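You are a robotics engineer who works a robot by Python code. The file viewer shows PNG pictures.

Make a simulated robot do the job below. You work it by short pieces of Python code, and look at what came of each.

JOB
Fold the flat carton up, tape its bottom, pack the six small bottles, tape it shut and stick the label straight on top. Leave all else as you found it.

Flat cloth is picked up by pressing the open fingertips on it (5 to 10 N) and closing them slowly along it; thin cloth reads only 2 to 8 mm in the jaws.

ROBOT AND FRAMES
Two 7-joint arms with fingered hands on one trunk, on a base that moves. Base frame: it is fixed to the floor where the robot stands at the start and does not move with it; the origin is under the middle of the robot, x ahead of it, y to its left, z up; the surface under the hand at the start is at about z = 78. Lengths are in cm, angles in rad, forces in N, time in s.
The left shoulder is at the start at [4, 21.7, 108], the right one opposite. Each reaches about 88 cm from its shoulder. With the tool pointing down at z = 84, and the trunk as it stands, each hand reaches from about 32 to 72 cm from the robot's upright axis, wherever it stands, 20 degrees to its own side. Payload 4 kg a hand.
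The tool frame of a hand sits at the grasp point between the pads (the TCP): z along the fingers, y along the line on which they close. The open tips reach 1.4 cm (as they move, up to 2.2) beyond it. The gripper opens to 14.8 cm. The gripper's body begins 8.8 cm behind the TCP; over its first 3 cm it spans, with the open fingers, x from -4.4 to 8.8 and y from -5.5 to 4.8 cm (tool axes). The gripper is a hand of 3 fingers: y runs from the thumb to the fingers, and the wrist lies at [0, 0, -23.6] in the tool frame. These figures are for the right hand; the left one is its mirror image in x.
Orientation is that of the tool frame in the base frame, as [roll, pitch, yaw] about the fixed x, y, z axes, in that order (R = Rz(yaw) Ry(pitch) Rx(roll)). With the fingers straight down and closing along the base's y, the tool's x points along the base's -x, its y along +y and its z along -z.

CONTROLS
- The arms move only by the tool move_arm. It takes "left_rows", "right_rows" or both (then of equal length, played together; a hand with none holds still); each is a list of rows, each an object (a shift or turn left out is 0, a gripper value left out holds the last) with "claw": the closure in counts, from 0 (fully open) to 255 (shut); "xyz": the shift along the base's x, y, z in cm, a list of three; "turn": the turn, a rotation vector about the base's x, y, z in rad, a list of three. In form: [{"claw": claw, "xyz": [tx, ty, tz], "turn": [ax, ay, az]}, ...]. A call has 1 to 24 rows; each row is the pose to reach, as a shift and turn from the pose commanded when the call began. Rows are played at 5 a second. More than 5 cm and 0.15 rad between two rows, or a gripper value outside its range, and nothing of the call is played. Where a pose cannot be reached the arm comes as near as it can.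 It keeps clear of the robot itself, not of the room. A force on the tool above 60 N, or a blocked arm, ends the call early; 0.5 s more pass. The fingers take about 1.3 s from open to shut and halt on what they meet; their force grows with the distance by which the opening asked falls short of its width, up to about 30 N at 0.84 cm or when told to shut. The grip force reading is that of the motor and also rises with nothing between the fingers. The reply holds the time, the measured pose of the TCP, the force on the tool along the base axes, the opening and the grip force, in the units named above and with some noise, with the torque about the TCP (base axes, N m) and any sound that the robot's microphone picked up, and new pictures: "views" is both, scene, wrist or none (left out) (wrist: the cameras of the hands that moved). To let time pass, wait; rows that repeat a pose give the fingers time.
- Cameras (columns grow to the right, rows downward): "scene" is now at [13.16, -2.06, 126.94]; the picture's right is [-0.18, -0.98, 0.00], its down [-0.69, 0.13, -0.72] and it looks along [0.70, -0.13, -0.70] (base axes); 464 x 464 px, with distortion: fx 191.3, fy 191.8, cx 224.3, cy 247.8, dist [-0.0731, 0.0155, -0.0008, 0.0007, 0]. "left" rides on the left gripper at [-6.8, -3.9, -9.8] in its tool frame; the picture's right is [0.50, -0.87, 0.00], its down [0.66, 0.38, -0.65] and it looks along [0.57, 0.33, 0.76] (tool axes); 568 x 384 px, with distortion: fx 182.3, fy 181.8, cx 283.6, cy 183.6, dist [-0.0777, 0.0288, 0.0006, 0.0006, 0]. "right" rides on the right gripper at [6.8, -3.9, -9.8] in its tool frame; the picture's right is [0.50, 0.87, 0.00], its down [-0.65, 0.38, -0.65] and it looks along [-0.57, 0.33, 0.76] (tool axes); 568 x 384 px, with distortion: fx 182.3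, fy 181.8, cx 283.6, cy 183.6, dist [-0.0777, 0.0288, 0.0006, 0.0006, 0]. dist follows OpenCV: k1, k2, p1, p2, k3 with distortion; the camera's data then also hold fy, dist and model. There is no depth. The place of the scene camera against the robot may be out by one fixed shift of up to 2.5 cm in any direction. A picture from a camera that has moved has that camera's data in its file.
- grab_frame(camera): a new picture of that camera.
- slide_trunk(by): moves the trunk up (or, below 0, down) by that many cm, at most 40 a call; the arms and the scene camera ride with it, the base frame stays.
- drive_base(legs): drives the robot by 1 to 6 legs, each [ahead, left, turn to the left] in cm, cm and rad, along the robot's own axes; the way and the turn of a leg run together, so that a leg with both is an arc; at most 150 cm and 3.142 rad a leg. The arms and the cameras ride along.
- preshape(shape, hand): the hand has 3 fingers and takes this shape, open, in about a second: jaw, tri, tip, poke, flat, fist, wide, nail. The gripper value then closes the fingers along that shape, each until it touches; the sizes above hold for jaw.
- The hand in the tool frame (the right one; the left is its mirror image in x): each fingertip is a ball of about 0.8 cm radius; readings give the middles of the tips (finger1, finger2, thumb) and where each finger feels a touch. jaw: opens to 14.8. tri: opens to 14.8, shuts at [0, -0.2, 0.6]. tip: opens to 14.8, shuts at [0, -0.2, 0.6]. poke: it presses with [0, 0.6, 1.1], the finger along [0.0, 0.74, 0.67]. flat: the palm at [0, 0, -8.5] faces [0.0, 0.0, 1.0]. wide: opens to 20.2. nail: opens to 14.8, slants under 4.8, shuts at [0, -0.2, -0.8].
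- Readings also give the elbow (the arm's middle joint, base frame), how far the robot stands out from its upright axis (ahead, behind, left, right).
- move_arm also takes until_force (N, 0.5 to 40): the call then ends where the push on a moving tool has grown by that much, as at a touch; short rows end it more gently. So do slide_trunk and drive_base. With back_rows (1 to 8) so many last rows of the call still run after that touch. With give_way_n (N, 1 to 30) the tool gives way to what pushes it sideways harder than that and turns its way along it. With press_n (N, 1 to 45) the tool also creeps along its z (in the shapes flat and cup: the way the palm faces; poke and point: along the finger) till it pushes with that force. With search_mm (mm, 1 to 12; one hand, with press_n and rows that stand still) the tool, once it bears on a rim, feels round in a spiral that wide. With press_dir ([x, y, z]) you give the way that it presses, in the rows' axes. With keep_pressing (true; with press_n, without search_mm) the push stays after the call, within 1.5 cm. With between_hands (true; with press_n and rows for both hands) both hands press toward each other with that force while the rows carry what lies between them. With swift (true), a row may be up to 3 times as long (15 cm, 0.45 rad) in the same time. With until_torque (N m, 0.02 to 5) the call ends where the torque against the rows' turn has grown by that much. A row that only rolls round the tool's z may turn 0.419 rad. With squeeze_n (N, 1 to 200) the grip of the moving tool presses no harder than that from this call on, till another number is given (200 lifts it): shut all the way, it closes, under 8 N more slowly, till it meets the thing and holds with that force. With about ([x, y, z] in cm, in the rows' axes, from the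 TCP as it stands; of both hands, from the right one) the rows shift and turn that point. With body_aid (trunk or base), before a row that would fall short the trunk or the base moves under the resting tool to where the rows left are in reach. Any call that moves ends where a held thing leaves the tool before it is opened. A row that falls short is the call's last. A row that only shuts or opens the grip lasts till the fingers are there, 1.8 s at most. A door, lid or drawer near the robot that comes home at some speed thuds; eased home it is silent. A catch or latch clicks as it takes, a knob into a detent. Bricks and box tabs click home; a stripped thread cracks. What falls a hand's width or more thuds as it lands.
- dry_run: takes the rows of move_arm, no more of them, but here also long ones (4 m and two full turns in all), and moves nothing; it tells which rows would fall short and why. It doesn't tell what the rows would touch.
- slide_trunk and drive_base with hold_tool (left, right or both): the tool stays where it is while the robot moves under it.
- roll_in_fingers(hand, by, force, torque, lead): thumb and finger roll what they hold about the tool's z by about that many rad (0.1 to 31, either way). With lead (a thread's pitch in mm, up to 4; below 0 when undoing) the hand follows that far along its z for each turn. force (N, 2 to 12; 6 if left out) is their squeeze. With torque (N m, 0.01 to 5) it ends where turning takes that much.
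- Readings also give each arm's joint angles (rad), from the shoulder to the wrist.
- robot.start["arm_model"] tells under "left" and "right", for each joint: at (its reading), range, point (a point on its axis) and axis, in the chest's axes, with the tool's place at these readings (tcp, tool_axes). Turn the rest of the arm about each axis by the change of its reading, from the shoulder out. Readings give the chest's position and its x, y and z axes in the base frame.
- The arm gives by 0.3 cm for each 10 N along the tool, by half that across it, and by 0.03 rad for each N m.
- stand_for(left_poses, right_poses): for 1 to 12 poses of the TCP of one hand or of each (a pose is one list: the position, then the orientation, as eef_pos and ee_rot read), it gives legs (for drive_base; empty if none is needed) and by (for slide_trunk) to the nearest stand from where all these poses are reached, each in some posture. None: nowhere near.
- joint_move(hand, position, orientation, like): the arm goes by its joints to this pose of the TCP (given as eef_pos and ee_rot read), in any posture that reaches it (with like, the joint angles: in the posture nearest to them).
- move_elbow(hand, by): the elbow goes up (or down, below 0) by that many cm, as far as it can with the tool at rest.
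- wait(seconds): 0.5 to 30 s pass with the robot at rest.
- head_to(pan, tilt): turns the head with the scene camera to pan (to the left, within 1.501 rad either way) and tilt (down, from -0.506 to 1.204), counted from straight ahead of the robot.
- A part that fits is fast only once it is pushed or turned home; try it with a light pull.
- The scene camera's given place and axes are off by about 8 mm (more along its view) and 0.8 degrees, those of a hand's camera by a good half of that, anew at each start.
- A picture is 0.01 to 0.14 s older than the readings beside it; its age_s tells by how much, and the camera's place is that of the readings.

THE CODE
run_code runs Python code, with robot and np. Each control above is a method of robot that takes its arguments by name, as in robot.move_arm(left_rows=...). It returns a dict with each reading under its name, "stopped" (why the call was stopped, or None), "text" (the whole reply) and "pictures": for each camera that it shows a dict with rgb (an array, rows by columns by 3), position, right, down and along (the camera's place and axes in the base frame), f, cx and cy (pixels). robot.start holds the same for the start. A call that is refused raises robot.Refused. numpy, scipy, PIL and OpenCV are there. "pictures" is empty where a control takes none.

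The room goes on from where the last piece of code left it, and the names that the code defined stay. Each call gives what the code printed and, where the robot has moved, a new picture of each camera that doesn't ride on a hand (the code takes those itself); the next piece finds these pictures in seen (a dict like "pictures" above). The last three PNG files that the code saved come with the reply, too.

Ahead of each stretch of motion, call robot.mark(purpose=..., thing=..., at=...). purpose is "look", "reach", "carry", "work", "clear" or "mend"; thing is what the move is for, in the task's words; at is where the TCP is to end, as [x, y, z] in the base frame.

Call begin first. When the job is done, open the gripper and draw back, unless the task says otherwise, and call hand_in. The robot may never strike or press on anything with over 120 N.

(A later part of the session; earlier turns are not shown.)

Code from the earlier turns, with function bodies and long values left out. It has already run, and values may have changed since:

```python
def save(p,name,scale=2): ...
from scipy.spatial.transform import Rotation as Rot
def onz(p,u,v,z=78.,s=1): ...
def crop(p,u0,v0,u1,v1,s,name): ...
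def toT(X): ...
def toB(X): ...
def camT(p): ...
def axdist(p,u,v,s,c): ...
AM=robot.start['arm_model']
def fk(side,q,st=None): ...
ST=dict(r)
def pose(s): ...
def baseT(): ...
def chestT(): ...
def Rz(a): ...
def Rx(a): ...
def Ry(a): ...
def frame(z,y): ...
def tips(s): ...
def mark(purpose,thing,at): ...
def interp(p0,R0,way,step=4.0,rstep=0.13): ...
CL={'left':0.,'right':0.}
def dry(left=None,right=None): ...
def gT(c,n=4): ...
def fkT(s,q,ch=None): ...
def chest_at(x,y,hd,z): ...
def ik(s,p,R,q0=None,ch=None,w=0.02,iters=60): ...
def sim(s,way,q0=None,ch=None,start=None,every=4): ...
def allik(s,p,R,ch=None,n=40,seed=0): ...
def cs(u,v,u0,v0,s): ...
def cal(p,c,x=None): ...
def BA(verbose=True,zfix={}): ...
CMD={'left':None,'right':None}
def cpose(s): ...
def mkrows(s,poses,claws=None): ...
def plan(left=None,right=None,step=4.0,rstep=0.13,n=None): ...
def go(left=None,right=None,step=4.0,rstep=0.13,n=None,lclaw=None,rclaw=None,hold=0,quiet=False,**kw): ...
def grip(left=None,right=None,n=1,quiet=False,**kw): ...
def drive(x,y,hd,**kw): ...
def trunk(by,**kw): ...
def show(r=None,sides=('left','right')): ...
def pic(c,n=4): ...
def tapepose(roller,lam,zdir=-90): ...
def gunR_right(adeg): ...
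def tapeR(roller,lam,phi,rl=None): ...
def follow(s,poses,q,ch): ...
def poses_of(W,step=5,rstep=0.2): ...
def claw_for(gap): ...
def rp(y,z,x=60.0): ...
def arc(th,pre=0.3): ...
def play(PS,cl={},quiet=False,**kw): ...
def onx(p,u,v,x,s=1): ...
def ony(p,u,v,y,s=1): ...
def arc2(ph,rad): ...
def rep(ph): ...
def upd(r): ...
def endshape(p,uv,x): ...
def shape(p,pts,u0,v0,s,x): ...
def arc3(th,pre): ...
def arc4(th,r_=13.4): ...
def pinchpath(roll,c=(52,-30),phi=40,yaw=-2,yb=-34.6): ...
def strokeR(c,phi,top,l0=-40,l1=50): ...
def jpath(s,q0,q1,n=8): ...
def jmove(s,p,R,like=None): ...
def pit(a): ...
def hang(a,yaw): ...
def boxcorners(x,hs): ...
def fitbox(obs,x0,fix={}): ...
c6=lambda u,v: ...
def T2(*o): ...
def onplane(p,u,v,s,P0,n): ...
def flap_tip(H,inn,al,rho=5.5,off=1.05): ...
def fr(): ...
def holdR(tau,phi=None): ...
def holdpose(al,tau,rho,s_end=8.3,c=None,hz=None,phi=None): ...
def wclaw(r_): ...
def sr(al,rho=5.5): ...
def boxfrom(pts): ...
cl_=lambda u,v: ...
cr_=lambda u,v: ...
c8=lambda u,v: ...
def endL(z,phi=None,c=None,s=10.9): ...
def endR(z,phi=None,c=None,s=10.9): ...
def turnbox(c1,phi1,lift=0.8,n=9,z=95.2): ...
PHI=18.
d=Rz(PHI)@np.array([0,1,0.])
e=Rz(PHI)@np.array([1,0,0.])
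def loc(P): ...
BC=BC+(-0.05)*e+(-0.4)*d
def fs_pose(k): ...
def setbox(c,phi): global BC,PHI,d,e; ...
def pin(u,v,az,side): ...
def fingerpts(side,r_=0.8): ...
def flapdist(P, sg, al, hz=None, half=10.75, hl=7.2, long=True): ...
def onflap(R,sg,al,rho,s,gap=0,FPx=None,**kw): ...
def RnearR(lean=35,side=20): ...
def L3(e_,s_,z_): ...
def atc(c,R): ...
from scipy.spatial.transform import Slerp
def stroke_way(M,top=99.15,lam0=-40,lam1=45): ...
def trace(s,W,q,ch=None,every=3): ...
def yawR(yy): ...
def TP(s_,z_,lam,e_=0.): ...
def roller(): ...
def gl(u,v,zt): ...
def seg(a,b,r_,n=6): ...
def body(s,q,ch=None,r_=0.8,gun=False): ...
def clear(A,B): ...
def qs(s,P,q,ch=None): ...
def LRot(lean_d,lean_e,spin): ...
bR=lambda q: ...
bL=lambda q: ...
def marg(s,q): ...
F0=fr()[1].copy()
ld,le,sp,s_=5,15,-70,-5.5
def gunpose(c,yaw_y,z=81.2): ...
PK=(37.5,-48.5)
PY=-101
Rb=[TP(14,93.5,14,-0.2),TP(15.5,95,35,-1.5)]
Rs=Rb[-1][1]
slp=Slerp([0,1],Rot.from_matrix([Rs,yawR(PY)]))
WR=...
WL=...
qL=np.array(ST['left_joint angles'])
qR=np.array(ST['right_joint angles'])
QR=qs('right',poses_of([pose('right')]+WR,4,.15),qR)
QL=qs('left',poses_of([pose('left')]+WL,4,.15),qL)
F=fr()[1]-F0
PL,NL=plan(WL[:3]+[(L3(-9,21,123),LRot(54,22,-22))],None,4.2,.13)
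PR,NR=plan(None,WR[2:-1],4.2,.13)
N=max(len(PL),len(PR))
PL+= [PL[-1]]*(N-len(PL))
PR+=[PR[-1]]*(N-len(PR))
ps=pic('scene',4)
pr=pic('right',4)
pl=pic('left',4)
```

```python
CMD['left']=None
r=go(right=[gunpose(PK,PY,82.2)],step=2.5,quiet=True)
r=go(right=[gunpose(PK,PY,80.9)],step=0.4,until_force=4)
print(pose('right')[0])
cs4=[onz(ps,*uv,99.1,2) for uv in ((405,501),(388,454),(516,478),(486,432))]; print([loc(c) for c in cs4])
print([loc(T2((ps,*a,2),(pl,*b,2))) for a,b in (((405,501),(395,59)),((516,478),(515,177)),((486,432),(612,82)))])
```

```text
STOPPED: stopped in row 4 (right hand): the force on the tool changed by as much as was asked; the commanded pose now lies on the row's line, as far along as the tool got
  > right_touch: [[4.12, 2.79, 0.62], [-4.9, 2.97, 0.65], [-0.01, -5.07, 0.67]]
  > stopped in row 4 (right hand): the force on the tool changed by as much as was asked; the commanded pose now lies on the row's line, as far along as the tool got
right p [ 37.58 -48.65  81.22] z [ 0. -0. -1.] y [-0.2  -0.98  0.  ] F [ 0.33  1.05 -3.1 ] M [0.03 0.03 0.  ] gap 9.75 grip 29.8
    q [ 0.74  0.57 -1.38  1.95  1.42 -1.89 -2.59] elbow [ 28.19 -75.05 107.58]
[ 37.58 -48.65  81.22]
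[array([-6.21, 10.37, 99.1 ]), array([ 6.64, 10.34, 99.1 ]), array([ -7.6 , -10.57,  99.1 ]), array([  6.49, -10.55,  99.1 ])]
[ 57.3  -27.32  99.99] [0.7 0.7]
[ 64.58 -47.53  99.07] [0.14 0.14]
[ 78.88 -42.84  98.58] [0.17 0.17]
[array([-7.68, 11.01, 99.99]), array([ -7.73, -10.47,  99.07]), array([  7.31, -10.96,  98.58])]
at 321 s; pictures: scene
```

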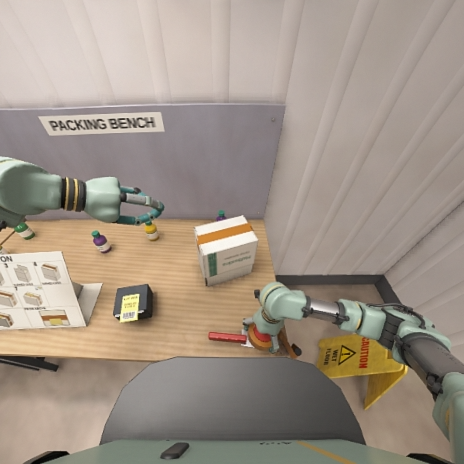

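```python
GPK=pose('right')
setbox(BC-0.2*e+0.15*d,PHI)
def sm(t,a,b): x=np.clip((t-a)/(b-a),0,1); return x*x*(3-2*x)
ZC=90.3; HB=99.1-ZC
def fliphand(side,P,phi,th,beta,eps,k,eps0,off=11.85,de=0.):
    sg=1 if side=='left' else -1
    n=np.array([0,sg,0.]); u0=np.array([-np.cos(np.radians(eps0)),0,np.sin(np.radians(eps0))]); u=np.array([-np.cos(np.radians(eps)),0,np.sin(np.radians(eps))])
    az=np.radians((30 if side=='left' else 150)+120*k); lead=np.array([np.cos(az),np.sin(az),0])
    A=np.stack([lead,np.cross([0,0,1],lead),[0,0,1]],1); B=np.stack([-u0,np.cross(-n,-u0),-n],1); R0=B@A.T
    T_=Rot.from_rotvec(np.cross(n,u)*np.radians(beta)).as_matrix()
    R=Rz(phi)@T_@Ry(th)@R0
    c=P+Rz(phi)@(n*(off+0.4*np.sin(np.radians(beta)))+u*1.2*np.radians(beta)*0)
    return c-R@np.array([0,0,.6]),R
PE=np.array([62,-37,78.05+HB]); PM=np.array([54,-37,99.]); P0=np.array([BC[0],BC[1],ZC])
def flipstate(t,sgn):
    a=sm(t,0.04,0.4); b=sm(t,0.62,0.96)
    P=P0+(PM-P0)*a+(PE-PM)*b; P[2]=ZC+(PM[2]-ZC)*sm(t,0,0.3)+(PE[2]-PM[2])*sm(t,0.7,1)
    return P,PHI+(6-PHI)*a+(18-6)*b,sgn*180*sm(t,0.2,0.8),a,b
def flippath(side,sgn,k,b0,e0,b1,e1,N=24,off=11.85):
    out=[]
    for t in np.linspace(0,1,N+1):
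        P,ph,th,a,b=flipstate(t,sgn)
        out.append(fliphand(side,P,ph,th,b0*(1-a)+b1*b,e0 if t<0.5 else e1,k,e0,off))
    return out
def boxdist(X,c,R,lo,hi):
    V=(X-c)@R; D=np.maximum(np.maximum(lo-V,V-hi),0); return np.linalg.norm(D,axis=1)
def envclear(S):
    X,r_=S; a=(X[:,2]-78.05-r_)[(X[:,1]>-60)&(X[:,0]>24)].min(initial=9)
    b=(boxdist(X,np.array([46.5,-1.2,78]),Rz(12),np.array([-9,-6.5,0]),np.array([8.5,6.5,7.4]))-r_).min()
    return min(a,b)
ch=chest_at(1.8,-35.96,0.2,123)
res={'left':[],'right':[]}
for side in ('left','right'):
  for sgn in (1,-1):
    for k in (0,1,2):
      for (b0,e0,b1,e1) in (((45,40,35,80),(45,40,40,40)) if side=='left' else ((52,22,45,20),(50,25,45,45))):
        Pth=flippath(side,sgn,k,b0,e0,b1,e1)
        best=None
        for q,el,m in allik(side,*Pth[0],ch,n=14):
            if el[2]<95: continue
            rg=np.array(AM[side]['range']); Q=[]; mm=9; ok=True
            for p,R in Pth:
                q2,ep,er,pts=ik(side,p,R,q,ch,iters=25)
                if ep>0.3 or er>0.03 or np.abs(q2-q).max()>0.7: ok=False;break
                q=q2; Q.append(q); mm=min(mm,marg(side,q))
            if not ok: continue
            cb=9; ce=9
            for t,q in zip(np.linspace(0,1,25),Q):
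                S=body(side,q,ch); P,ph,th,_,_=flipstate(t,sgn)
                D=boxdist(S[0],P,Rz(ph)@Ry(th),np.array([-7.35,-10.85,-12.3]),np.array([7.35,10.85,HB]))-S[1]
                cb=min(cb,D[S[1]>1.5].min()); ce=min(ce,envclear(S))
            c=(round(mm,2),round(cb,1),round(ce,1),sgn,k,(b0,e0,b1,e1),Q[0].round(2),Q[-1].round(2))
            if best is None or min(c[0]*8,c[1],c[2])>min(best[0]*8,best[1],best[2]): best=c
        if best: res[side].append(best)
for s in res:
    print(s,np.round(ST[s+'_joint angles'],2))
    for c in sorted(res[s],key=lambda c:-min(c[0]*8,c[1],c[2])): print('  ',*c)
```

```text
left [ 1.12  1.1  -0.83  2.13 -1.87  1.13  0.93]
   0.63 4.5 5.5 1 1 (45, 40, 40, 40) [ 1.31  0.75 -1.93  1.77 -0.05 -0.58 -1.28] [ 0.57  0.75 -1.04  1.84  0.51 -0.51  0.71]
   0.61 3.4 5.7 -1 2 (45, 40, 35, 80) [ 1.32  0.75 -1.95  1.77 -0.06 -0.58  0.84] [ 0.71  0.7  -0.93  1.57 -1.82  0.88 -1.89]
   0.35 4.5 5.5 1 1 (45, 40, 35, 80) [ 1.31  0.75 -1.93  1.77 -0.05 -0.58 -1.28] [ 1.47  0.7  -2.2   1.57  0.27  0.23  1.1 ]
   0.21 4.5 5.7 -1 2 (45, 40, 40, 40) [ 1.37  0.73 -2.03  1.77 -0.12 -0.6   0.95] [ 0.35  0.6  -0.66  1.84 -2.64  0.68 -1.15]
   0.14 4.5 6.0 1 2 (45, 40, 40, 40) [ 1.32  0.75 -1.95  1.77 -0.06 -0.58  0.84] [ 0.59  0.76 -1.07  1.84  0.47 -0.5   2.85]
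   0.03 2.2 4.3 1 0 (45, 40, 35, 80) [ 0.68  0.69 -0.97  1.77 -2.84  0.7  -1.76] [ 1.61  0.59 -2.5   1.57 -1.96 -0.39  1.69]
   0.03 2.2 2.8 1 0 (45, 40, 40, 40) [ 0.68  0.69 -0.97  1.77 -2.84  0.7  -1.76] [ 1.45  0.65 -2.37  1.84 -0.54 -0.79  0.48]
   0.03 3.4 6.2 1 2 (45, 40, 35, 80) [ 1.37  0.73 -2.03  1.77 -0.12 -0.6   0.95] [ 1.51  0.68 -2.28  1.57  0.52  0.25  2.97]
right [ 0.74  0.57 -1.38  1.95  1.42 -1.89 -2.59]
   0.45 3.5 4.8 1 1 (52, 22, 45, 20) [ 1.03  0.49 -1.27  0.83 -0.69  0.8  -0.07] [ 1.16  0.61 -1.9   0.97  0.18  0.88  2.49]
   0.8 3.5 5.2 -1 0 (52, 22, 45, 20) [ 1.16  0.51 -1.67  0.83 -0.17  0.76  1.78] [ 0.8   0.57 -1.02  0.97 -0.87  0.93 -1.17]
   0.69 3.4 6.6 -1 0 (50, 25, 45, 45) [ 1.24  0.47 -1.85  0.76 -0.05  0.86  1.76] [ 1.05  0.59 -1.34  0.95 -1.02  0.99 -0.99]
   0.27 3.5 2.9 1 2 (52, 22, 45, 20) [ 0.77  0.16  0.    0.83 -2.2   1.4  -2.08] [ 0.63  0.05  0.41  0.97 -2.59  1.81  0.79]
   0.15 3.8 6.4 1 2 (50, 25, 45, 45) [ 0.82  0.17 -0.04  0.76 -2.19  1.44 -2.08] [ 0.73  0.14  0.16  0.95 -2.71  1.88  0.87]
   0.11 3.5 2.9 -1 2 (52, 22, 45, 20) [ 1.4   0.39 -2.44  0.83 -1.92 -0.94  0.76] [ 1.16  0.6  -1.91  0.97 -2.5  -0.88 -2.29]
   0.09 2.0 5.1 1 1 (50, 25, 45, 45) [ 0.93 -0.09  0.84  0.76  1.13 -1.85 -2.35] [ 0.78  0.41 -0.51  0.95  2.04 -1.42  0.92]
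   0.05 3.5 5.2 1 0 (52, 22, 45, 20) [ 1.19  0.5  -1.75  0.83 -2.81 -0.76 -1.02] [ 1.29  0.54 -2.28  0.97 -2.05 -1.    1.74]
   0.05 3.4 6.6 1 0 (50, 25, 45, 45) [ 1.22  0.47 -1.8   0.76 -2.81 -0.85 -0.9 ] [ 1.47  0.45 -2.49  0.95 -2.28 -0.95  1.98]
   0.04 3.8 6.4 -1 2 (50, 25, 45, 45) [ 1.38  0.39 -2.38  0.76 -2.08 -0.97  0.94] [ 1.34  0.55 -2.08  0.95 -2.82 -0.87 -1.97]
at 321 s; pictures: none, as the robot has not moved
```

```python
FL=dict(left=(1,1,45,40,40,40),right=(1,1,52,22,45,20))
def pre(side,off,dz=0): sgn,k,b0,e0,b1,e1=FL[side]; p,R=fliphand(side,P0,PHI,0,b0,e0,k,e0,off); return p+[0,0,dz],R
mark('clear','tape gun',GPK[0]+[0,0,7])
r=grip(right=60,n=1,quiet=True)
CMD['right']=None
WR=[(GPK[0]+[0,0,7],GPK[1]),(np.array([52,-55,96.]),Slerp([0,1],Rot.from_matrix([GPK[1],pre('right',14)[1]]))(0.5).as_matrix()),pre('right',15.5,8),pre('right',14,8)]
WL=[pre('left',17,14),pre('left',14,8)]
q=sim('right',WR); q=sim('left',WL)
r=dry(left=WL,right=WR)
```

```text
3 [ 40.92 -50.12  90.02] [ 0.87  0.69 -1.23  1.98  1.75 -1.85 -2.54] err 0.0 0.00 elb [ 29.61 -78.46 112.75]
7 [ 47.06 -52.83  93.34] [ 0.86  0.78 -1.04  1.7   2.01 -1.65 -2.67] err 0.0 0.00 elb [ 28.07 -81.14 114.14]
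11 [ 53.76 -54.61  96.21] [ 0.85  0.77 -0.91  1.39  2.25 -1.53 -2.69] err 0.0 0.00 elb [ 28.18 -81.   114.1 ]
15 [ 62.77 -52.62  97.26] [ 0.87  0.61 -0.82  1.03  2.36 -1.38 -2.65] err 0.0 0.00 elb [ 31.17 -76.37 112.54]
19 [ 71.78 -50.63  98.32] [ 0.91  0.42 -0.73  0.71  2.41 -1.16 -2.59] err 0.0 0.00 elb [ 34.29 -70.6  112.07]
20 [ 72.64 -48.92  98.48] [ 0.89  0.4  -0.73  0.75  2.38 -1.06 -2.56] err 0.0 0.00 elb [ 34.18 -69.91 111.44]
3 [ 56.5  -18.28 114.46] [ 1.03  1.04 -0.98  2.1  -2.23  0.97  0.7 ] err 0.0 0.00 elb [ 24.45  16.07 121.75]
7 [ 60.5  -18.4  106.81] [ 0.9   0.95 -1.1   2.   -2.64  0.76  0.53] err 0.0 0.00 elb [ 24.91  14.12 117.55]
10 [ 62.7  -21.26  98.57] [ 0.67  0.76 -0.97  1.81 -2.82  0.67  0.36] err 0.0 0.00 elb [ 24.62   9.15 109.89]
every row is in reach
left fingertips at the last pose, as now bent (base frame): [[66.3, -7.1, 98.1], [66.1, -8.0, 98.2], [66.5, -7.6, 98.9]]
right fingertips at the last pose, as now bent (base frame): [[76.7, -31.6, 93.9], [80.2, -29.3, 104.5], [87.3, -34.0, 96.8]]
at 322 s; pictures: scene
```

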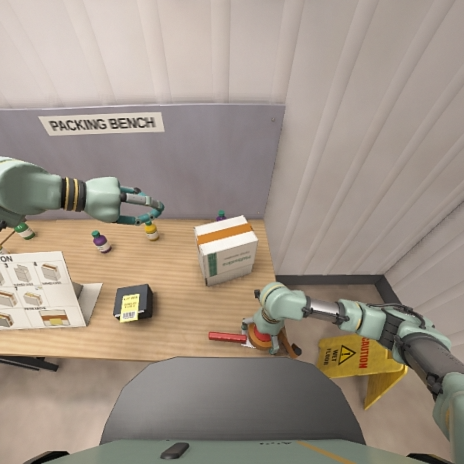

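```python
def full(side,N=18):
    sgn,k,b0,e0,b1,e1=FL[side]; return [(p+[0,0,8],R) for p,R in flippath(side,sgn,k,b0,e0,b1,e1,N)]
def mkrows_long(s,poses):
    return mkrows(s,poses)
for side,W in (('left',WL),('right',WR)):
    r=robot.dry_run(**{side+'_rows':mkrows(side,W+full(side))}); print(side,r['text'][:350])
    q=sim(side,W,every=99); Q=qs(side,full(side,36),q); 
    for q in Q[::6]: print('   ',q.round(2),fkT(side,q)[2][3].round(0))
```

```text
left every row is in reach
left fingertips at the last pose, as now bent (base frame): [[62.3, -12.8, 95.2], [62.7, -12.0, 95.1], [62.1, -12.3, 94.4]]
10 [ 62.7  -21.26  98.57] [ 0.67  0.76 -0.97  1.81 -2.82  0.67  0.36] err 0.0 0.00 elb [ 24.62   9.15 109.89]
    [ 0.63  0.67 -0.89  1.79 -2.82  0.74  0.25] [ 25.   7. 108.]
    [ 0.79  0.86 -1.09  1.82 -2.16  0.37 -0.01] [ 25.  12. 114.]
    [ 0.71  0.82 -0.95  1.53 -0.78  0.98 -1.34] [ 25.  11. 112.]
    [ 0.85  0.84 -1.2   1.47 -0.54  1.06 -0.4 ] [ 26.  11. 115.]
    [ 1.02  0.89 -1.48  1.51 -0.27  0.95  0.63] [ 28.  12. 118.]
    [ 0.99  0.94 -1.51  1.86  0.1  -0.04  1.17] [ 26.  14. 118.]
    [ 0.81  0.81 -1.39  1.85  0.09 -0.47  1.27] [ 26.  10. 113.]
right right hand would fall short: row 19, 20, 21, 22, 23 (row 19: joint 5, 6 at its end (1 is at the shoulder); short by 2.9 cm and 5.725 rad; another posture of the arm reaches the last pose; with body_aid the robot looks for a place from which the rows are in reach)
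right fingertips at the last pose, as now bent (base frame): [[79.4, -33.3, 99.2], [75
20 [ 72.64 -48.92  98.48] [ 0.89  0.4  -0.73  0.75  2.38 -1.06 -2.56] err 0.0 0.00 elb [ 34.18 -69.91 111.44]
    [ 0.87  0.41 -0.76  0.85  2.33 -0.97 -2.52] [ 33. -70. 111.]
    [ 0.86  0.52 -0.76  1.    2.5  -1.18 -2.39] [ 32. -74. 112.]
    [ 0.73  0.48 -0.43  1.03  2.77 -1.88 -1.7 ] [ 30. -73. 109.]
    [ 0.72  0.48 -0.43  1.02  2.84 -1.95 -0.51] [ 30. -73. 108.]
    [ 0.73  0.5  -0.48  1.04  2.83 -1.88  0.62] [ 30. -74. 109.]
    [ 0.69  0.53 -0.53  1.11  2.46 -1.36  0.82] [ 29. -74. 108.]
    [ 0.64  0.43 -0.49  0.98  2.29 -1.17  0.65] [ 28. -71. 106.]
at 322 s; pictures: scene
```

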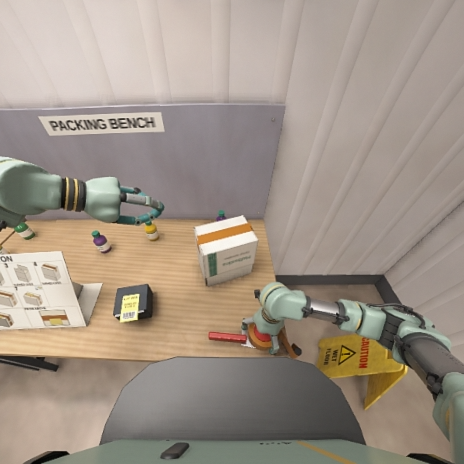

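```python
A=(np.array([41,-52,95.]),GPK[1]); qa=ik('right',*A)[0]
tgt=pre('right',17,9); qb=ik('right',*tgt,np.array([1.03,.49,-1.27,.83,-.69,.8,-.07]))[0]; print(qa.round(2),qb.round(2))
for t in np.linspace(0,1,11):
    q=qa+(qb-qa)*t; S=body('right',q); P_,R_,_,_=fkT('right',q)
    print(P_.round(0),R_[:,2].round(2),'box',(boxdist(S[0],P0,Rz(PHI),np.array([-7.35,-10.85,-12.3]),np.array([7.35,10.85,HB]))-S[1]).min().round(1),'env',round(envclear(S),1))
```

```text
[ 1.04  0.69 -1.33  2.11  1.87 -2.07 -2.46] [ 1.08  0.47 -1.27  0.61 -0.71  1.03 -0.2 ]
[ 41. -52.  95.] [ 0. -0. -1.] box 13.8 env 9.0
[ 48. -49.  94.] [ 0.15  0.13 -0.98] box 10.1 env 9.0
[ 56. -48.  94.] [ 0.34  0.23 -0.91] box 5.2 env 9.0
[ 64. -48.  96.] [ 0.55  0.29 -0.78] box -0.8 env 9.0
[ 71. -49.  99.] [ 0.72  0.33 -0.61] box 0.2 env 9.0
[ 76. -50. 102.] [ 0.83  0.37 -0.42] box 4.3 env 9.0
[ 79. -50. 105.] [ 0.86  0.44 -0.26] box 7.0 env 9.0
[ 80. -50. 106.] [ 0.83  0.54 -0.16] box 7.8 env 9.0
[ 79. -50. 105.] [ 0.74  0.65 -0.13] box 7.3 env 9.0
[ 77. -51. 103.] [ 0.63  0.76 -0.19] box 5.9 env 9.0
[ 74. -52.  99.] [ 0.48  0.83 -0.3 ] box 5.1 env 9.0
at 322 s; pictures: none, as the robot has not moved
```

```python
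def jcheck(side,qa,qb,f,ch=None,n=12):
    out=[]
    for t in np.linspace(0,1,n+1):
        q=qa+(qb-qa)*t; S=body(side,q,ch); out.append(round(float(f(S)),1))
    return out
fbox=lambda S: min((boxdist(S[0],P0,Rz(PHI),np.array([-7.35,-10.85,-12.3]),np.array([7.35,10.85,HB]))-S[1]).min(),envclear(S))
for Ap in ((42,-58,98),(42,-62,98),(44,-60,102)):
    A=(np.array(Ap,float),GPK[1]); qa=ik('right',*A)[0]
    for off,dz in ((17,9),(19,10)):
        tgt=pre('right',off,dz); qb,ep,_,_=ik('right',*tgt,np.array([1.03,.49,-1.27,.83,-.69,.8,-.07])); print(Ap,off,round(ep,2),jcheck('right',qa,qb,fbox))
```

```text
(42, -58, 98) 17 0.0 [9.0, 9.0, 9.0, 5.5, 4.1, 7.0, 9.0, 9.0, 9.0, 9.0, 9.0, 6.8, 5.1]
(42, -58, 98) 19 0.0 [9.0, 9.0, 8.6, 5.3, 4.8, 8.2, 9.0, 9.0, 9.0, 9.0, 9.0, 8.9, 7.2]
(42, -62, 98) 17 0.0 [9.0, 9.0, 9.0, 9.0, 8.1, 9.0, 9.0, 9.0, 9.0, 9.0, 9.0, 7.3, 5.1]
(42, -62, 98) 19 0.0 [9.0, 9.0, 9.0, 9.0, 8.7, 9.0, 9.0, 9.0, 9.0, 9.0, 9.0, 9.0, 7.2]
(44, -60, 102) 17 0.0 [9.0, 9.0, 9.0, 7.3, 8.3, 9.0, 9.0, 9.0, 9.0, 9.0, 9.0, 7.5, 5.1]
(44, -60, 102) 19 0.0 [9.0, 9.0, 9.0, 7.4, 9.0, 9.0, 9.0, 9.0, 9.0, 9.0, 9.0, 9.0, 7.2]
at 322 s; pictures: none, as the robot has not moved
```

```python
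for cfg in ((1,1,45,55,35,90),(1,1,45,55,35,110),(1,1,40,60,30,100)):
    FL['left']=cfg; WL=[pre('left',17,14),pre('left',14,8)]
    q=sim('left',WL,every=99); Q=qs('left',full('left',36),q)
    cb=9;ce=9
    for t,q in zip(np.linspace(0,1,37),Q):
        S=body('left',q); S=(S[0]-[0,0,8],S[1]); P,ph,th,_,_=flipstate(t,1)
        D=boxdist(S[0],P,Rz(ph)@Ry(th),np.array([-7.35,-10.85,-12.3]),np.array([7.35,10.85,HB]))-S[1]; cb=min(cb,D[S[1]>1.5].min()); ce=min(ce,envclear(S))
    print(cfg,'min j6',min(abs(q[5]) for q in Q).round(2),min(marg('left',q) for q in Q),cb.round(1),round(ce,1),[q[4].round(1).item() for q in Q[::4]])
```

```text
8 [ 62.78 -21.23  98.65] [ 0.87  0.8  -1.15  1.74 -2.44  0.71  0.34] err 0.0 0.00 elb [ 27.67  10.13 114.36]
(1, 1, 45, 55, 35, 90) min j6 0.42 0.38 4.5 5.4 [-2.5, -2.3, -1.2, -0.9, -0.7, -0.5, -0.4, -0.4, -0.5, -0.5]
8 [ 62.78 -21.23  98.65] [ 0.87  0.8  -1.15  1.74 -2.44  0.71  0.34] err 0.0 0.00 elb [ 27.67  10.13 114.36]
(1, 1, 45, 55, 35, 110) min j6 0.46 0.38 4.5 5.4 [-2.5, -2.3, -1.2, -0.9, -0.7, -0.5, -0.4, -0.4, -0.6, -0.6]
7 [ 62.82 -21.2   98.63] [ 0.86  0.8  -1.1   1.66 -2.1   0.65  0.1 ] err 0.0 0.00 elb [ 27.46  10.16 114.14]
(1, 1, 40, 60, 30, 100) min j6 0.6 0.7 5.1 5.5 [-2.2, -2.0, -1.3, -1.0, -0.8, -0.6, -0.5, -0.5, -0.6, -0.6]
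at 322 s; pictures: none, as the robot has not moved
```

```python
FL['left']=(1,1,40,60,30,100)
mark('reach','carton (to turn it over)',pre('right',14)[0])
PS,N=plan([pre('left',17,14),pre('left',14,8)],[(GPK[0]+[0,0,7],GPK[1]),(np.array([42,-60,98.]),GPK[1])],4.2,.13)
cl={'right':[60 if PS['right'][i][0][2]<87.5 else min(255,60+195*(i-2)/(N-3)) for i in range(N)]}
r=play(PS,cl); CL['right']=255
tgt=pre('right',15,8); qb=ik('right',*tgt,np.array([1.03,.49,-1.27,.83,-.69,.8,-.07]))[0]
print(jcheck('right',np.array(ST['right_joint angles']),qb,fbox))
r=jmove('right',*tgt,like=qb)
r=trunk(-8)
print(loc(pose('left')[0]),loc(pose('right')[0]))
ps=pic('scene',4); pr=pic('right',4); pl=pic('left',4); save(pr,'r.png',2); save(pl,'l.png',2); save(ps,'s.png',2)
```

```text
left p [ 62.78 -21.16  98.75] z [ 0.56 -0.61 -0.56] y [-0.63  0.11 -0.77] F [ 0.03 -0.31  0.1 ] M [-0.   -0.02 -0.02] gap 0.0 grip 30.6
    q [ 0.84  0.81 -1.07  1.68 -2.12  0.67  0.09] elbow [ 27.03  10.23 114.23]
right p [ 41.83 -59.95  97.98] z [ 0. -0. -1.] y [-0.2  -0.98  0.  ] F [-0.56 -0.7  -1.  ] M [ 0.02 -0.02  0.04] gap 1.66 grip 0.1
    q [ 1.09  0.91 -1.27  2.15  1.95 -2.03 -2.64] elbow [ 28.08 -84.83 120.6 ]
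[9.0, 9.0, 9.0, 7.4, 5.4, 7.2, 9.0, 9.0, 9.0, 9.0, 7.7, 5.0, 3.1]
right p [ 72.96 -49.81  98.4 ] z [ 0.48  0.83 -0.3 ] y [-0.81  0.55  0.23] F [ 0.93  0.51 -0.1 ] M [ 0.04  0.02 -0.01] gap 0.02 grip 29.9
    q [ 1.04  0.51 -1.26  0.76 -0.7   0.9  -0.14] elbow [ 35.14 -72.83 115.2 ]
chest [  2.52 -35.96 123.3 ] None
[-0.29 14.84 90.79] [ -0.45 -15.72  90.44]
at 333 s; pictures: scene, r.png, l.png, s.png
```

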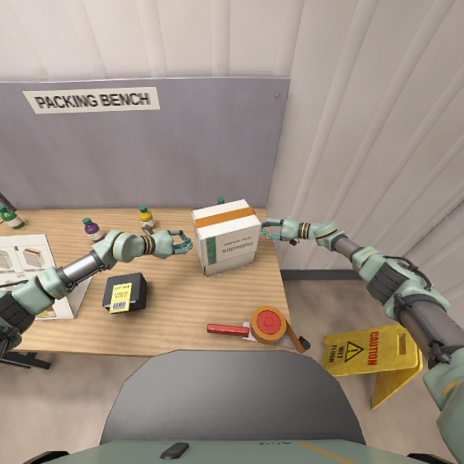

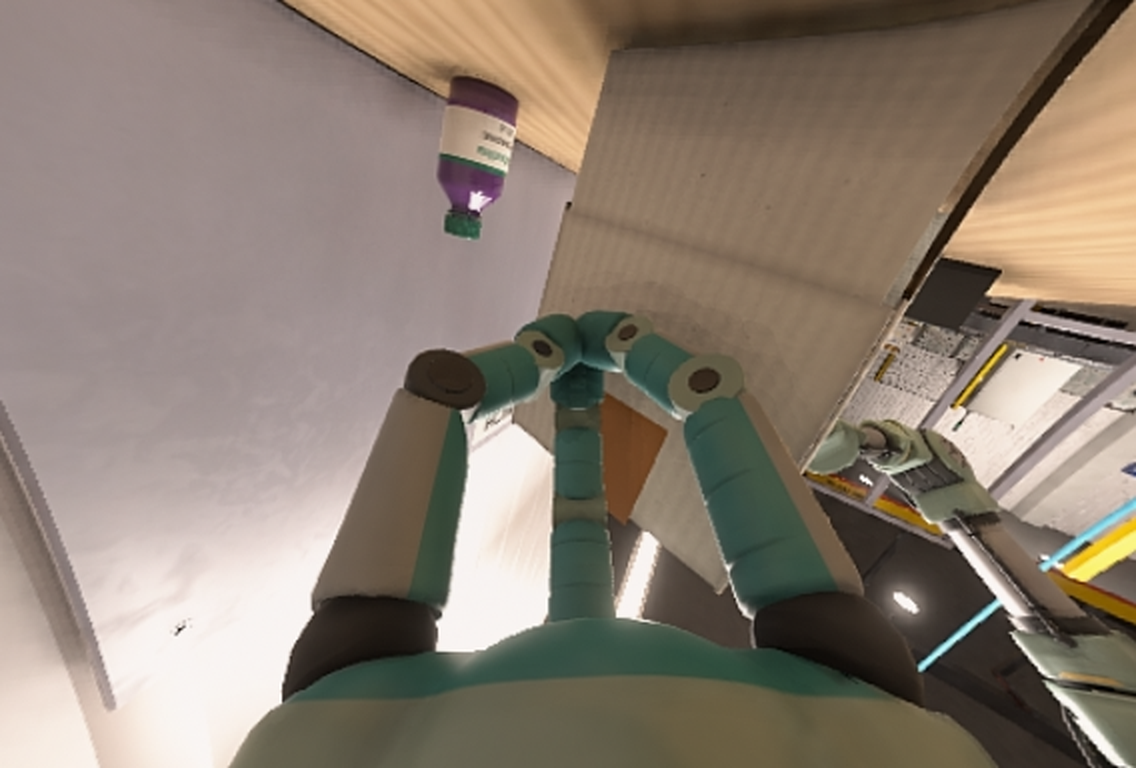

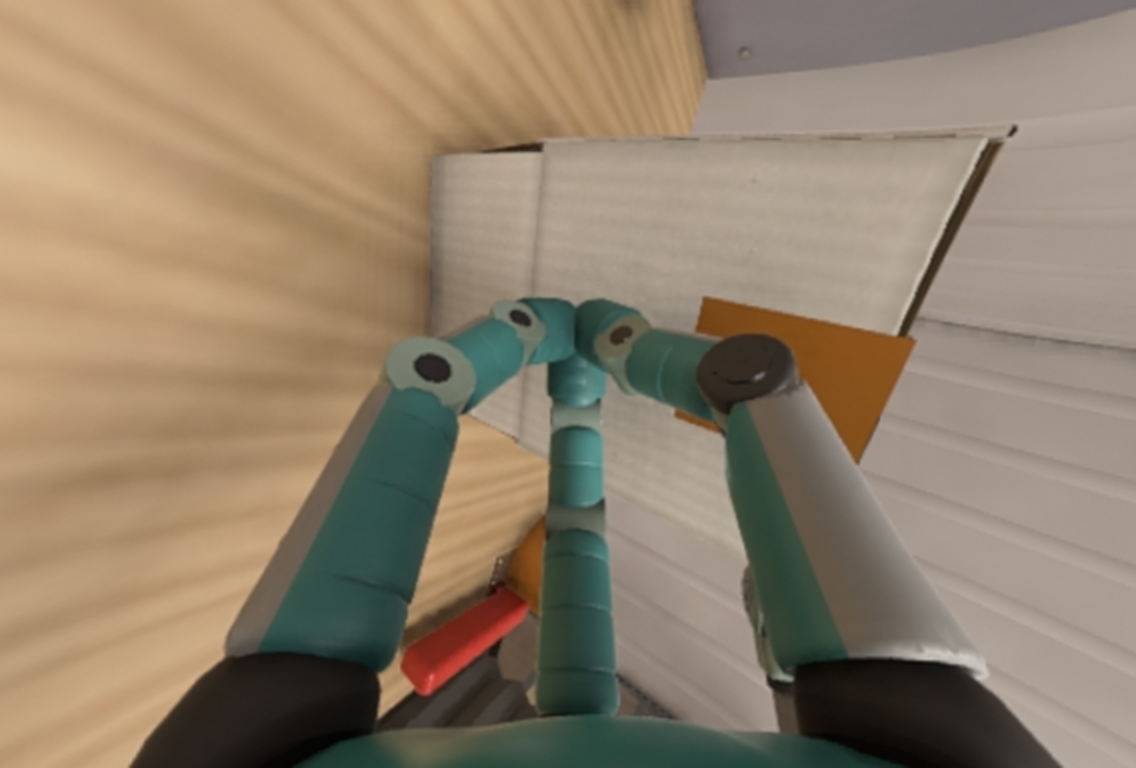

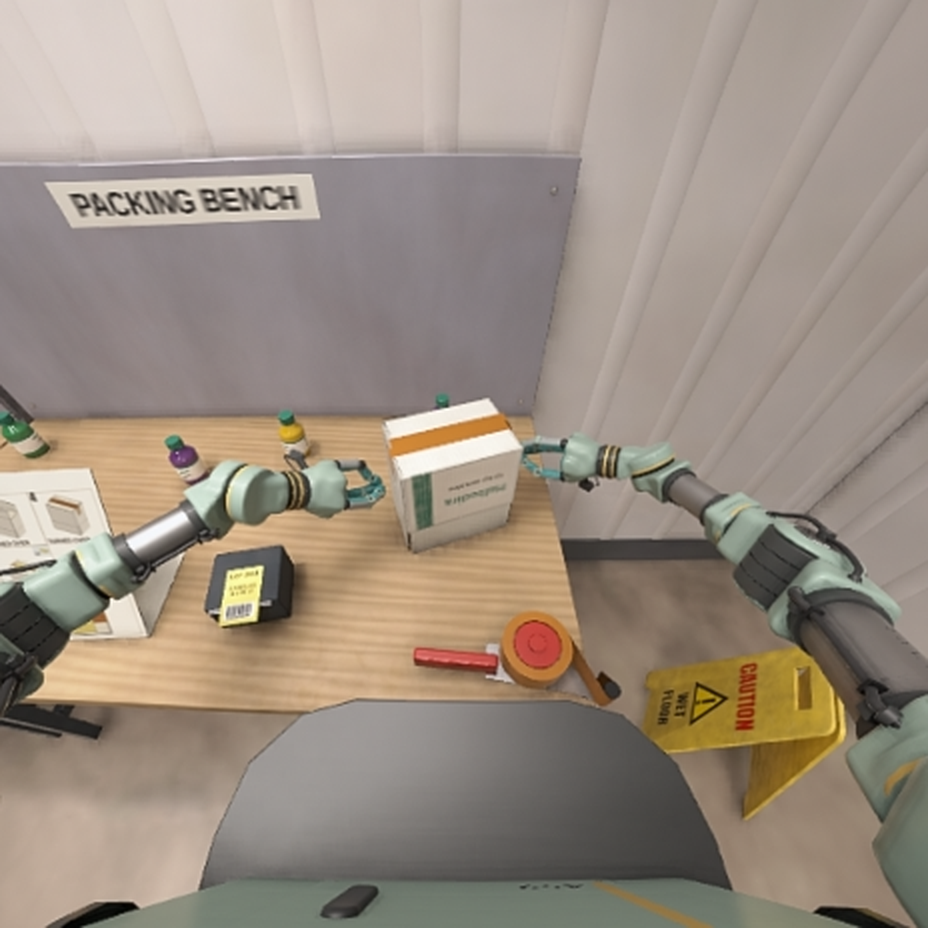

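```python
print(loc(onz(pl,433,156,78.05,2)),loc(onz(pl,1015,128,98.9,2)),loc(onz(pr,612,51,78.05,2)),loc(onz(pr,720,593,98.9,2)),loc(onz(pr,512,422,98.9,2)))
mark('reach','carton (to turn it over)',pre('right',11.85)[0])
r=go(left=[pre('left',11.85)],right=[pre('right',11.85)],step=1.0,quiet=True)
still=[{'xyz':[0,0,0]}]*5
r=upd(robot.move_arm(left_rows=still,right_rows=still,press_n=9,between_hands=True)); show(r,['left','right']); print(fr())
print([loc(t) for t in tips('left')],[loc(t) for t in tips('right')])
```

```text
[ 6.44 10.38 78.05] [ 6.42 13.33 98.9 ] [  6.88 -10.63  78.05] [ -7.75 -10.37  98.9 ] [  7.12 -10.85  98.9 ]
  > left_mean force: [-4.1, 5.31, 1.34]
  > right_mean force: [3.17, -5.03, -0.1]
left p [ 63.78 -23.55  90.51] z [ 0.57 -0.61 -0.56] y [-0.64  0.11 -0.76] F [-4.45  8.65  1.1 ] M [ 0.01 -0.01 -0.02] gap 0.0 grip 30.1
    q [ 0.86  0.74 -1.1   1.65 -2.19  0.67  0.16] elbow [ 28.6    8.53 105.95]
right p [ 71.7  -46.84  90.43] z [ 0.49  0.82 -0.3 ] y [-0.8   0.55  0.23] F [ 2.69 -8.78  1.1 ] M [ 0.04 -0.02 -0.04] gap 0.02 grip 29.9
    q [ 1.01  0.53 -1.25  0.93 -0.72  0.73 -0.01] elbow [ 34.45 -73.54 106.3 ]
(array([-2.87,  6.06,  1.34]), array([ 2.02, -5.59, -0.1 ]))
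[array([ 0.25, 12.16, 89.73]), array([-0.51, 11.52, 90.08]), array([ 0.4 , 11.61, 90.6 ])] [array([ -0.47, -11.85,  89.78]), array([ -0.12, -11.96,  90.78]), array([  0.2 , -12.7 ,  90.12])]
at 336 s; pictures: scene
```

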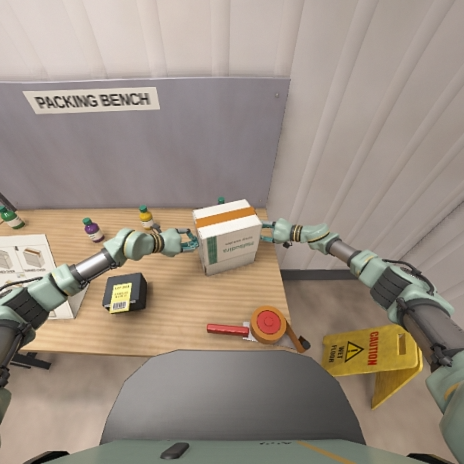

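```python
NF=400
FPs={s:flippath(s,*FL[s],NF) for s in FL}
cost=[0]
for i in range(NF):
    c=max(max(np.linalg.norm(Rot.from_matrix(FPs[s][i+1][1]@FPs[s][i][1].T).as_rotvec())/0.135,np.linalg.norm(FPs[s][i+1][0]-FPs[s][i][0])/2.0) for s in FL)
    cost.append(cost[-1]+max(c,0.05))
NR=int(np.ceil(cost[-1])); idx=[int(np.searchsorted(cost,cost[-1]*(j+1)/NR-1e-9)) for j in range(NR)]; print(NR,idx)
def fliprun(js,j0,dz=0):
    a={}
    for s in FL:
        CMD[s]=FPs[s][j0]; a[s+'_rows']=mkrows(s,[(FPs[s][j][0]+[0,0,dz*sm(j/NF,.7,1)],FPs[s][j][1]) for j in js])
    r0=robot.dry_run(**a); print(r0['text'][:120])
    if 'fall short' in r0['text']: return None
    r=upd(robot.move_arm(**a,press_n=9,between_hands=True)); CMD['left']=CMD['right']=None; show(r,['left','right']); return r
h=NR//2
mark('carry','carton (turned upright)',FPs['right'][-1][0])
r=fliprun(idx[:h],0)
for s in FL: print(s,pose(s)[0]-FPs[s][idx[h-1]][0])
print(flipstate(idx[h-1]/NF,1))
ps=pic('scene',3); save(ps,'s.png',2)
```

```text
39 [20, 38, 52, 63, 73, 83, 93, 104, 115, 125, 135, 143, 152, 160, 167, 174, 181, 188, 195, 202, 208, 215, 222, 229, 236, 244, 252, 260, 270, 280, 292, 306, 318, 329, 340, 351, 364, 381, 400]
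every row is in reach
left fingertips at the last pose, as now bent (base frame): [[56.9, -14.1, 98.6], [57.3, -14.0, 99
left p [ 52.98 -24.7   98.7 ] z [ 0.11 -0.99 -0.01] y [-0.91 -0.1   0.41] F [-1.37  7.77 -1.5 ] M [-0.02  0.02 -0.03] gap 0.0 grip 30.4
    q [ 0.71  0.8  -0.94  1.48 -0.78  1.11 -0.01] elbow [ 25.23  10.33 103.69]
right p [ 55.06 -49.49  98.87] z [-0.1   0.99 -0.  ] y [0.28 0.03 0.96] F [ 0.95 -8.29 -0.6 ] M [-0.01 -0.02  0.  ] gap 0.02 grip 29.3
    q [ 1.12  0.73 -1.54  1.08 -0.53  1.56  0.98] elbow [ 32.34 -79.79 110.82]
left [ 0.28 -0.08 -0.3 ]
right [-0.24 -0.11 -0.13]
(array([ 54., -37.,  99.]), np.float64(6.0), np.float64(84.37825520833331), np.float64(1.0), np.float64(0.0))
at 340 s; pictures: scene, s.png
```

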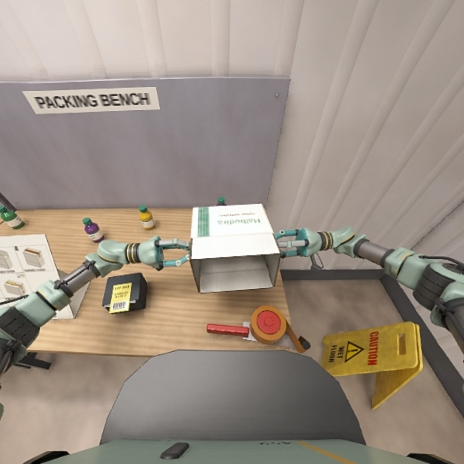

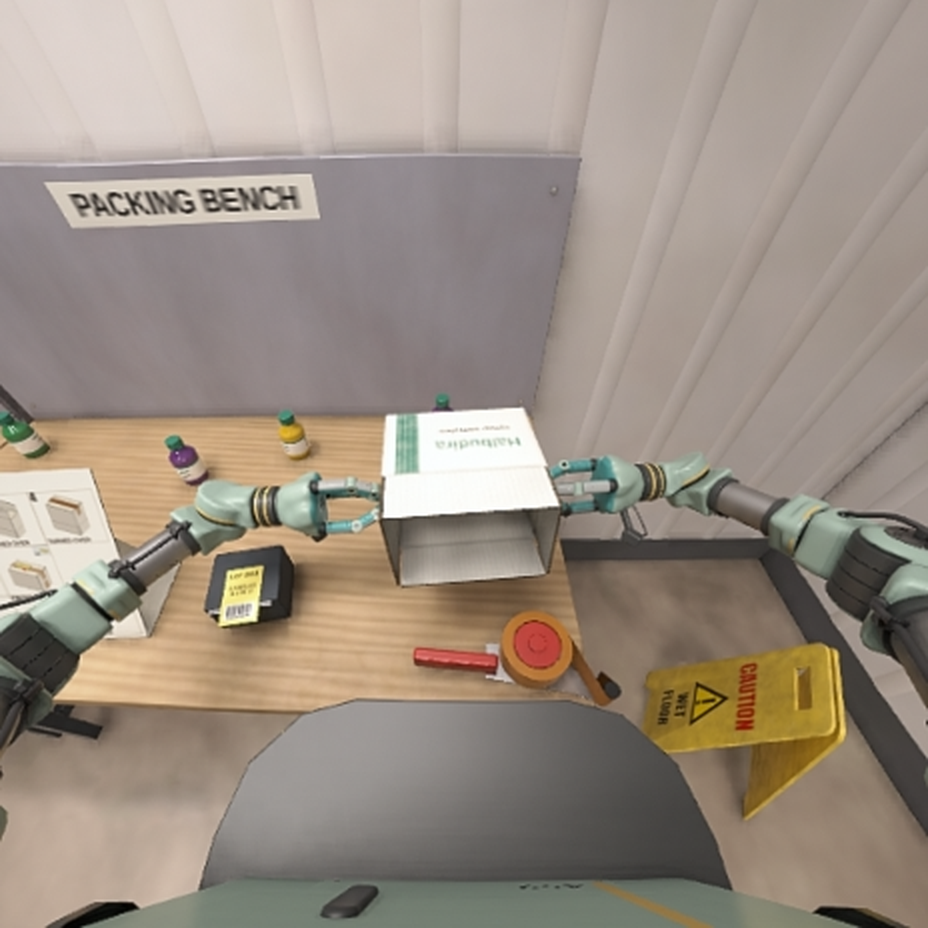

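```python
r=fliprun(idx[h:],idx[h-1],dz=1.8)
for s in FL: print(s,pose(s)[0]-FPs[s][-1][0])
setbox(PE,18.)
ps=pic('scene',4); pr=pic('right',4); pl=pic('left',4); save(pr,'r.png',2); save(pl,'l.png',2); save(ps,'s.png',2)
```

```text
every row is in reach
left fingertips at the last pose, as now bent (base frame): [[62.6, -13.2, 89.0], [63.2, -12.6, 88
left p [ 58.42 -25.24  88.74] z [ 0.19 -0.85 -0.49] y [ 0.6  -0.3   0.74] F [-1.46  7.38  0.3 ] M [0.02 0.01 0.04] gap 0.0 grip 30.2
    q [ 1.2   0.76 -1.69  1.39 -0.71  0.69  1.95] elbow [ 32.33   8.86 112.22]
right p [ 65.32 -49.06  88.74] z [ 0.41  0.88 -0.25] y [ 0.83 -0.47 -0.28] F [ 1.57 -7.31 -0.2 ] M [-0.02 -0.01  0.02] gap 0.02 grip 29.9
    q [ 1.16  0.68 -1.81  1.11  0.1   0.77  2.58] elbow [ 33.16 -78.13 110.22]
left [ 0.26 -0.21  1.59]
right [-0.18  0.    1.74]
at 345 s; pictures: scene, r.png, l.png, s.png
```

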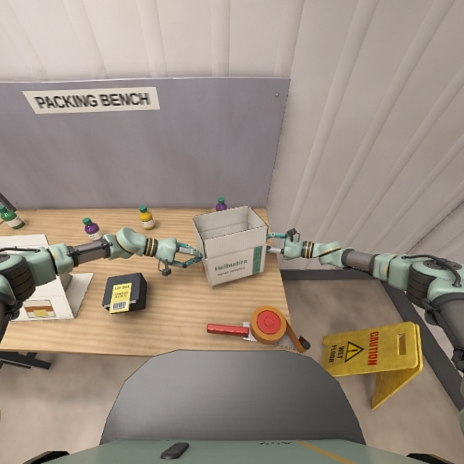

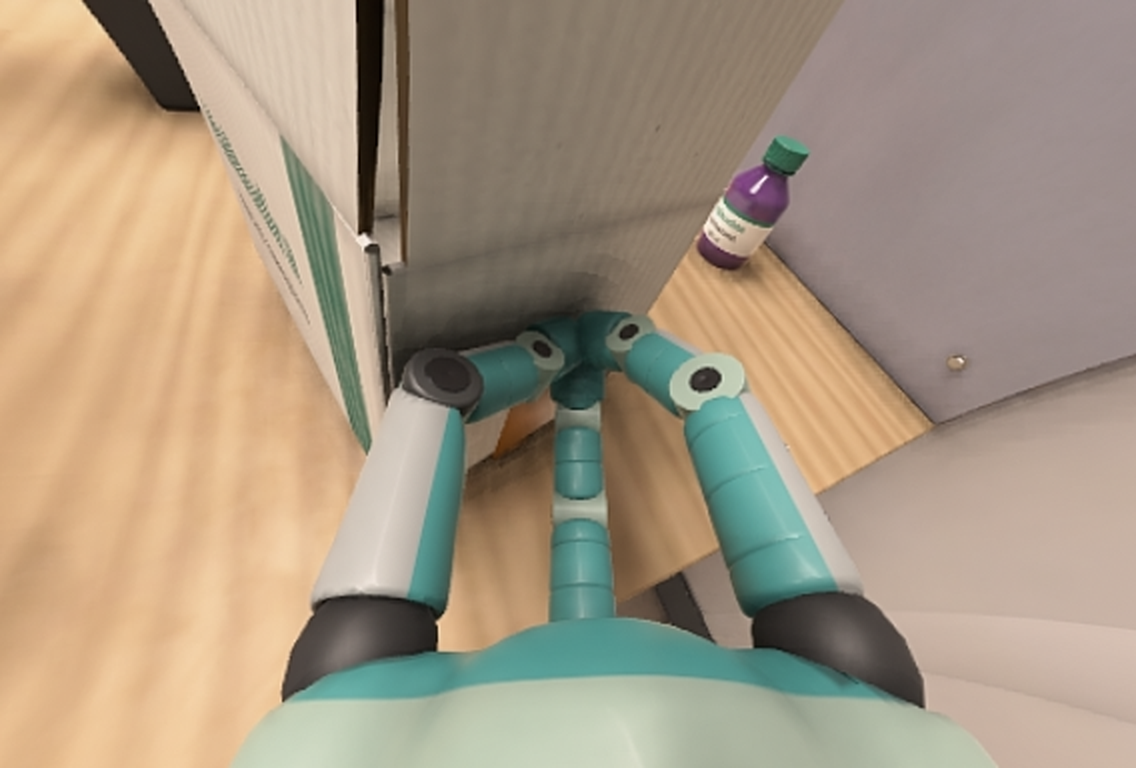

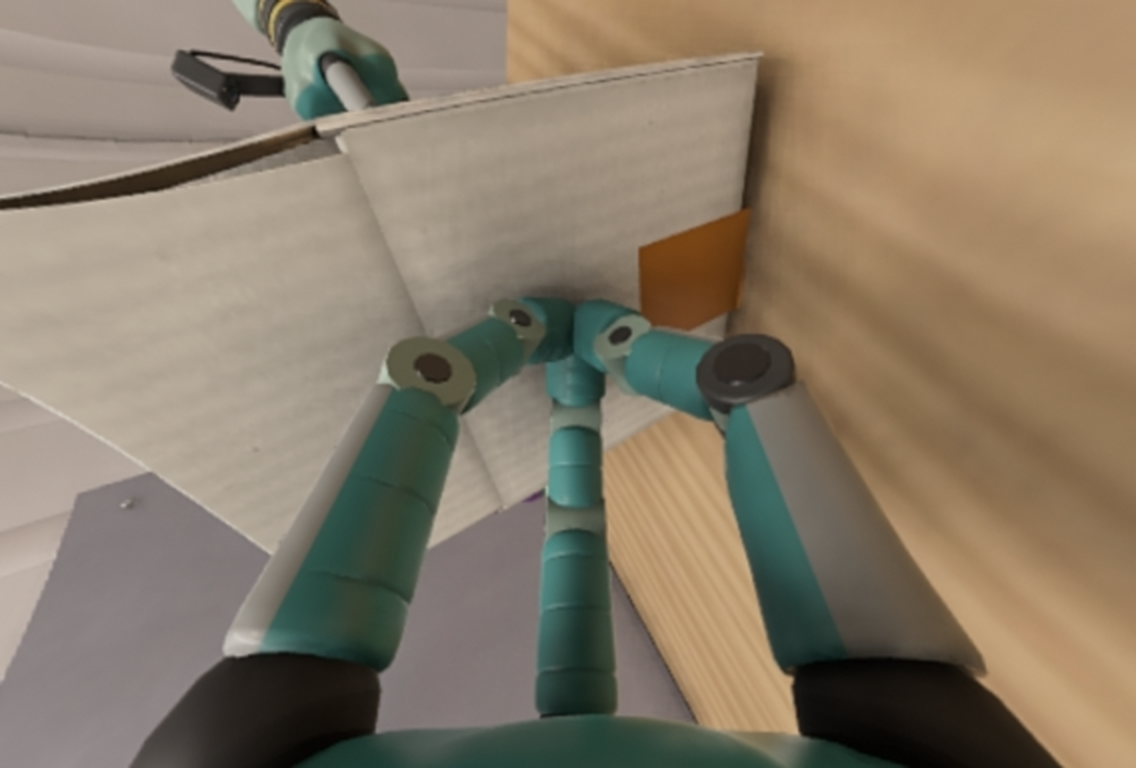

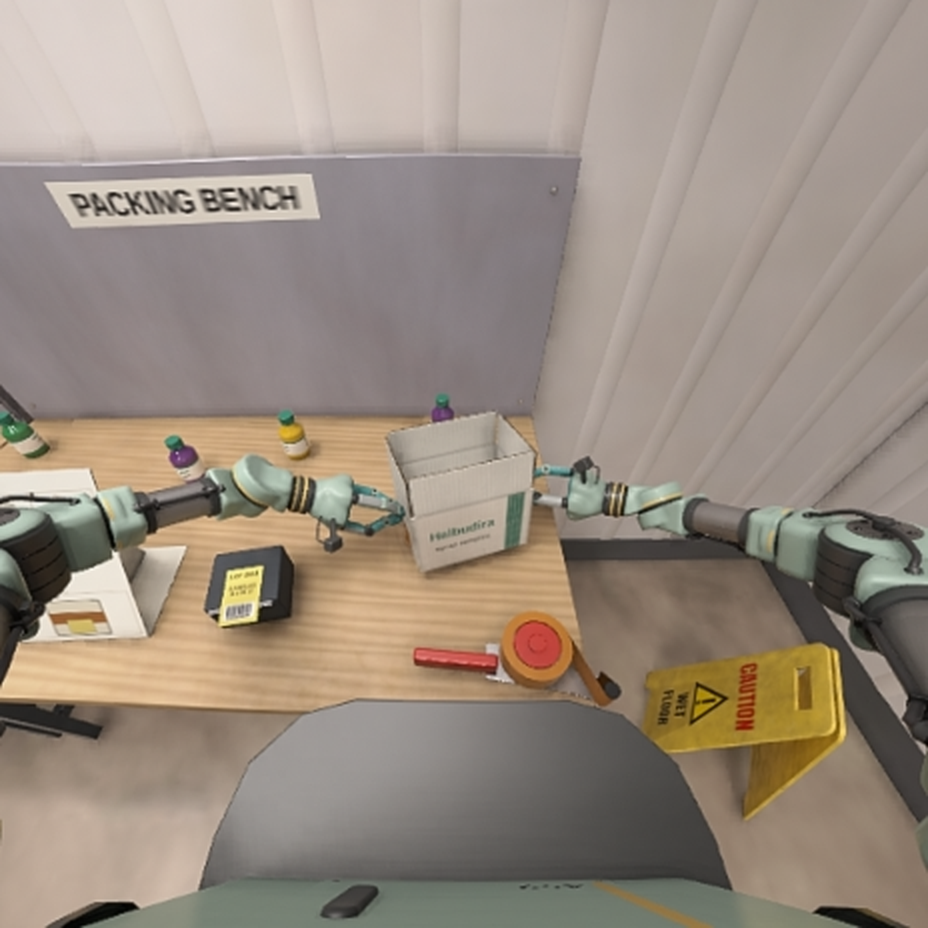

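```python
A=T2((pl,762,53,2),(ps,424,574,2)); B=T2((pl,316,122,2),(ps,412,515,2)); C=T2((pr,366,238,2),(ps,532,489,2)); print(loc(A),loc(B),loc(C))
dz=(B[2]+C[2])/2-(78.05+14.1); print(dz)
rows=[{'xyz':[0,0,-float(z)]} for z in np.linspace(0.5,1.8,5)]; rows+=[rows[-1]]*2
r=upd(robot.move_arm(left_rows=rows,right_rows=rows)); CMD['left']=CMD['right']=None; show(r,['left','right']); print(fr())
```

```text
[ 51.33 -30.53  78.78] [0.22 0.22]
[ 53.12 -29.43  93.8 ] [0.52 0.52]
[ 59.37 -49.13  94.63] [0.38 0.38]
[-8.15  9.45 78.78] [-6.1   9.95 93.8 ] [ -6.25 -10.72  94.63]
2.0675411260605614
  > left_mean force: [-2.81, 4.33, 2.49]
  > right_mean force: [3.18, -7.04, 3.04]
left p [ 58.41 -25.26  87.13] z [ 0.18 -0.85 -0.49] y [ 0.6  -0.3   0.74] F [-2.28  5.    2.5 ] M [0.   0.01 0.  ] gap 0.0 grip 30.2
    q [ 1.16  0.73 -1.67  1.34 -0.7   0.71  1.9 ] elbow [ 32.39   8.06 111.15]
right p [ 65.37 -49.16  87.13] z [ 0.42  0.88 -0.24] y [ 0.83 -0.47 -0.28] F [ 1.48 -7.28  3.7 ] M [-0.02  0.02  0.  ] gap 0.02 grip 30.0
    q [ 1.12  0.65 -1.8   1.04  0.09  0.81  2.55] elbow [ 33.5  -77.27 109.2 ]
(array([-1.82,  4.83,  2.49]), array([ 1.6 , -7.56,  3.04]))
at 346 s; pictures: scene
```

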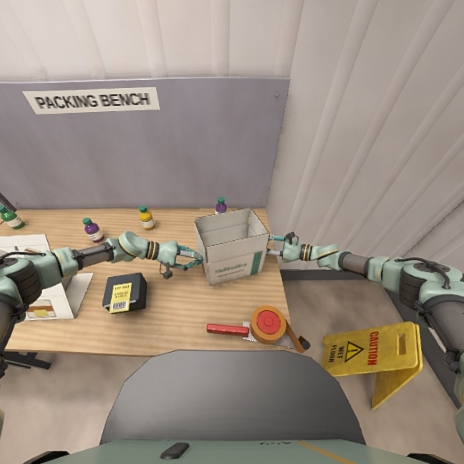

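```python
pr=pic('right',4); ps=pic('scene',4); pl=pic('left',4)
crop(pr,335,55,425,145,10,'c.png'); crop(ps,0,180,240,260,5,'s.png')
```

```text
at 346 s; pictures: c.png, s.png
```

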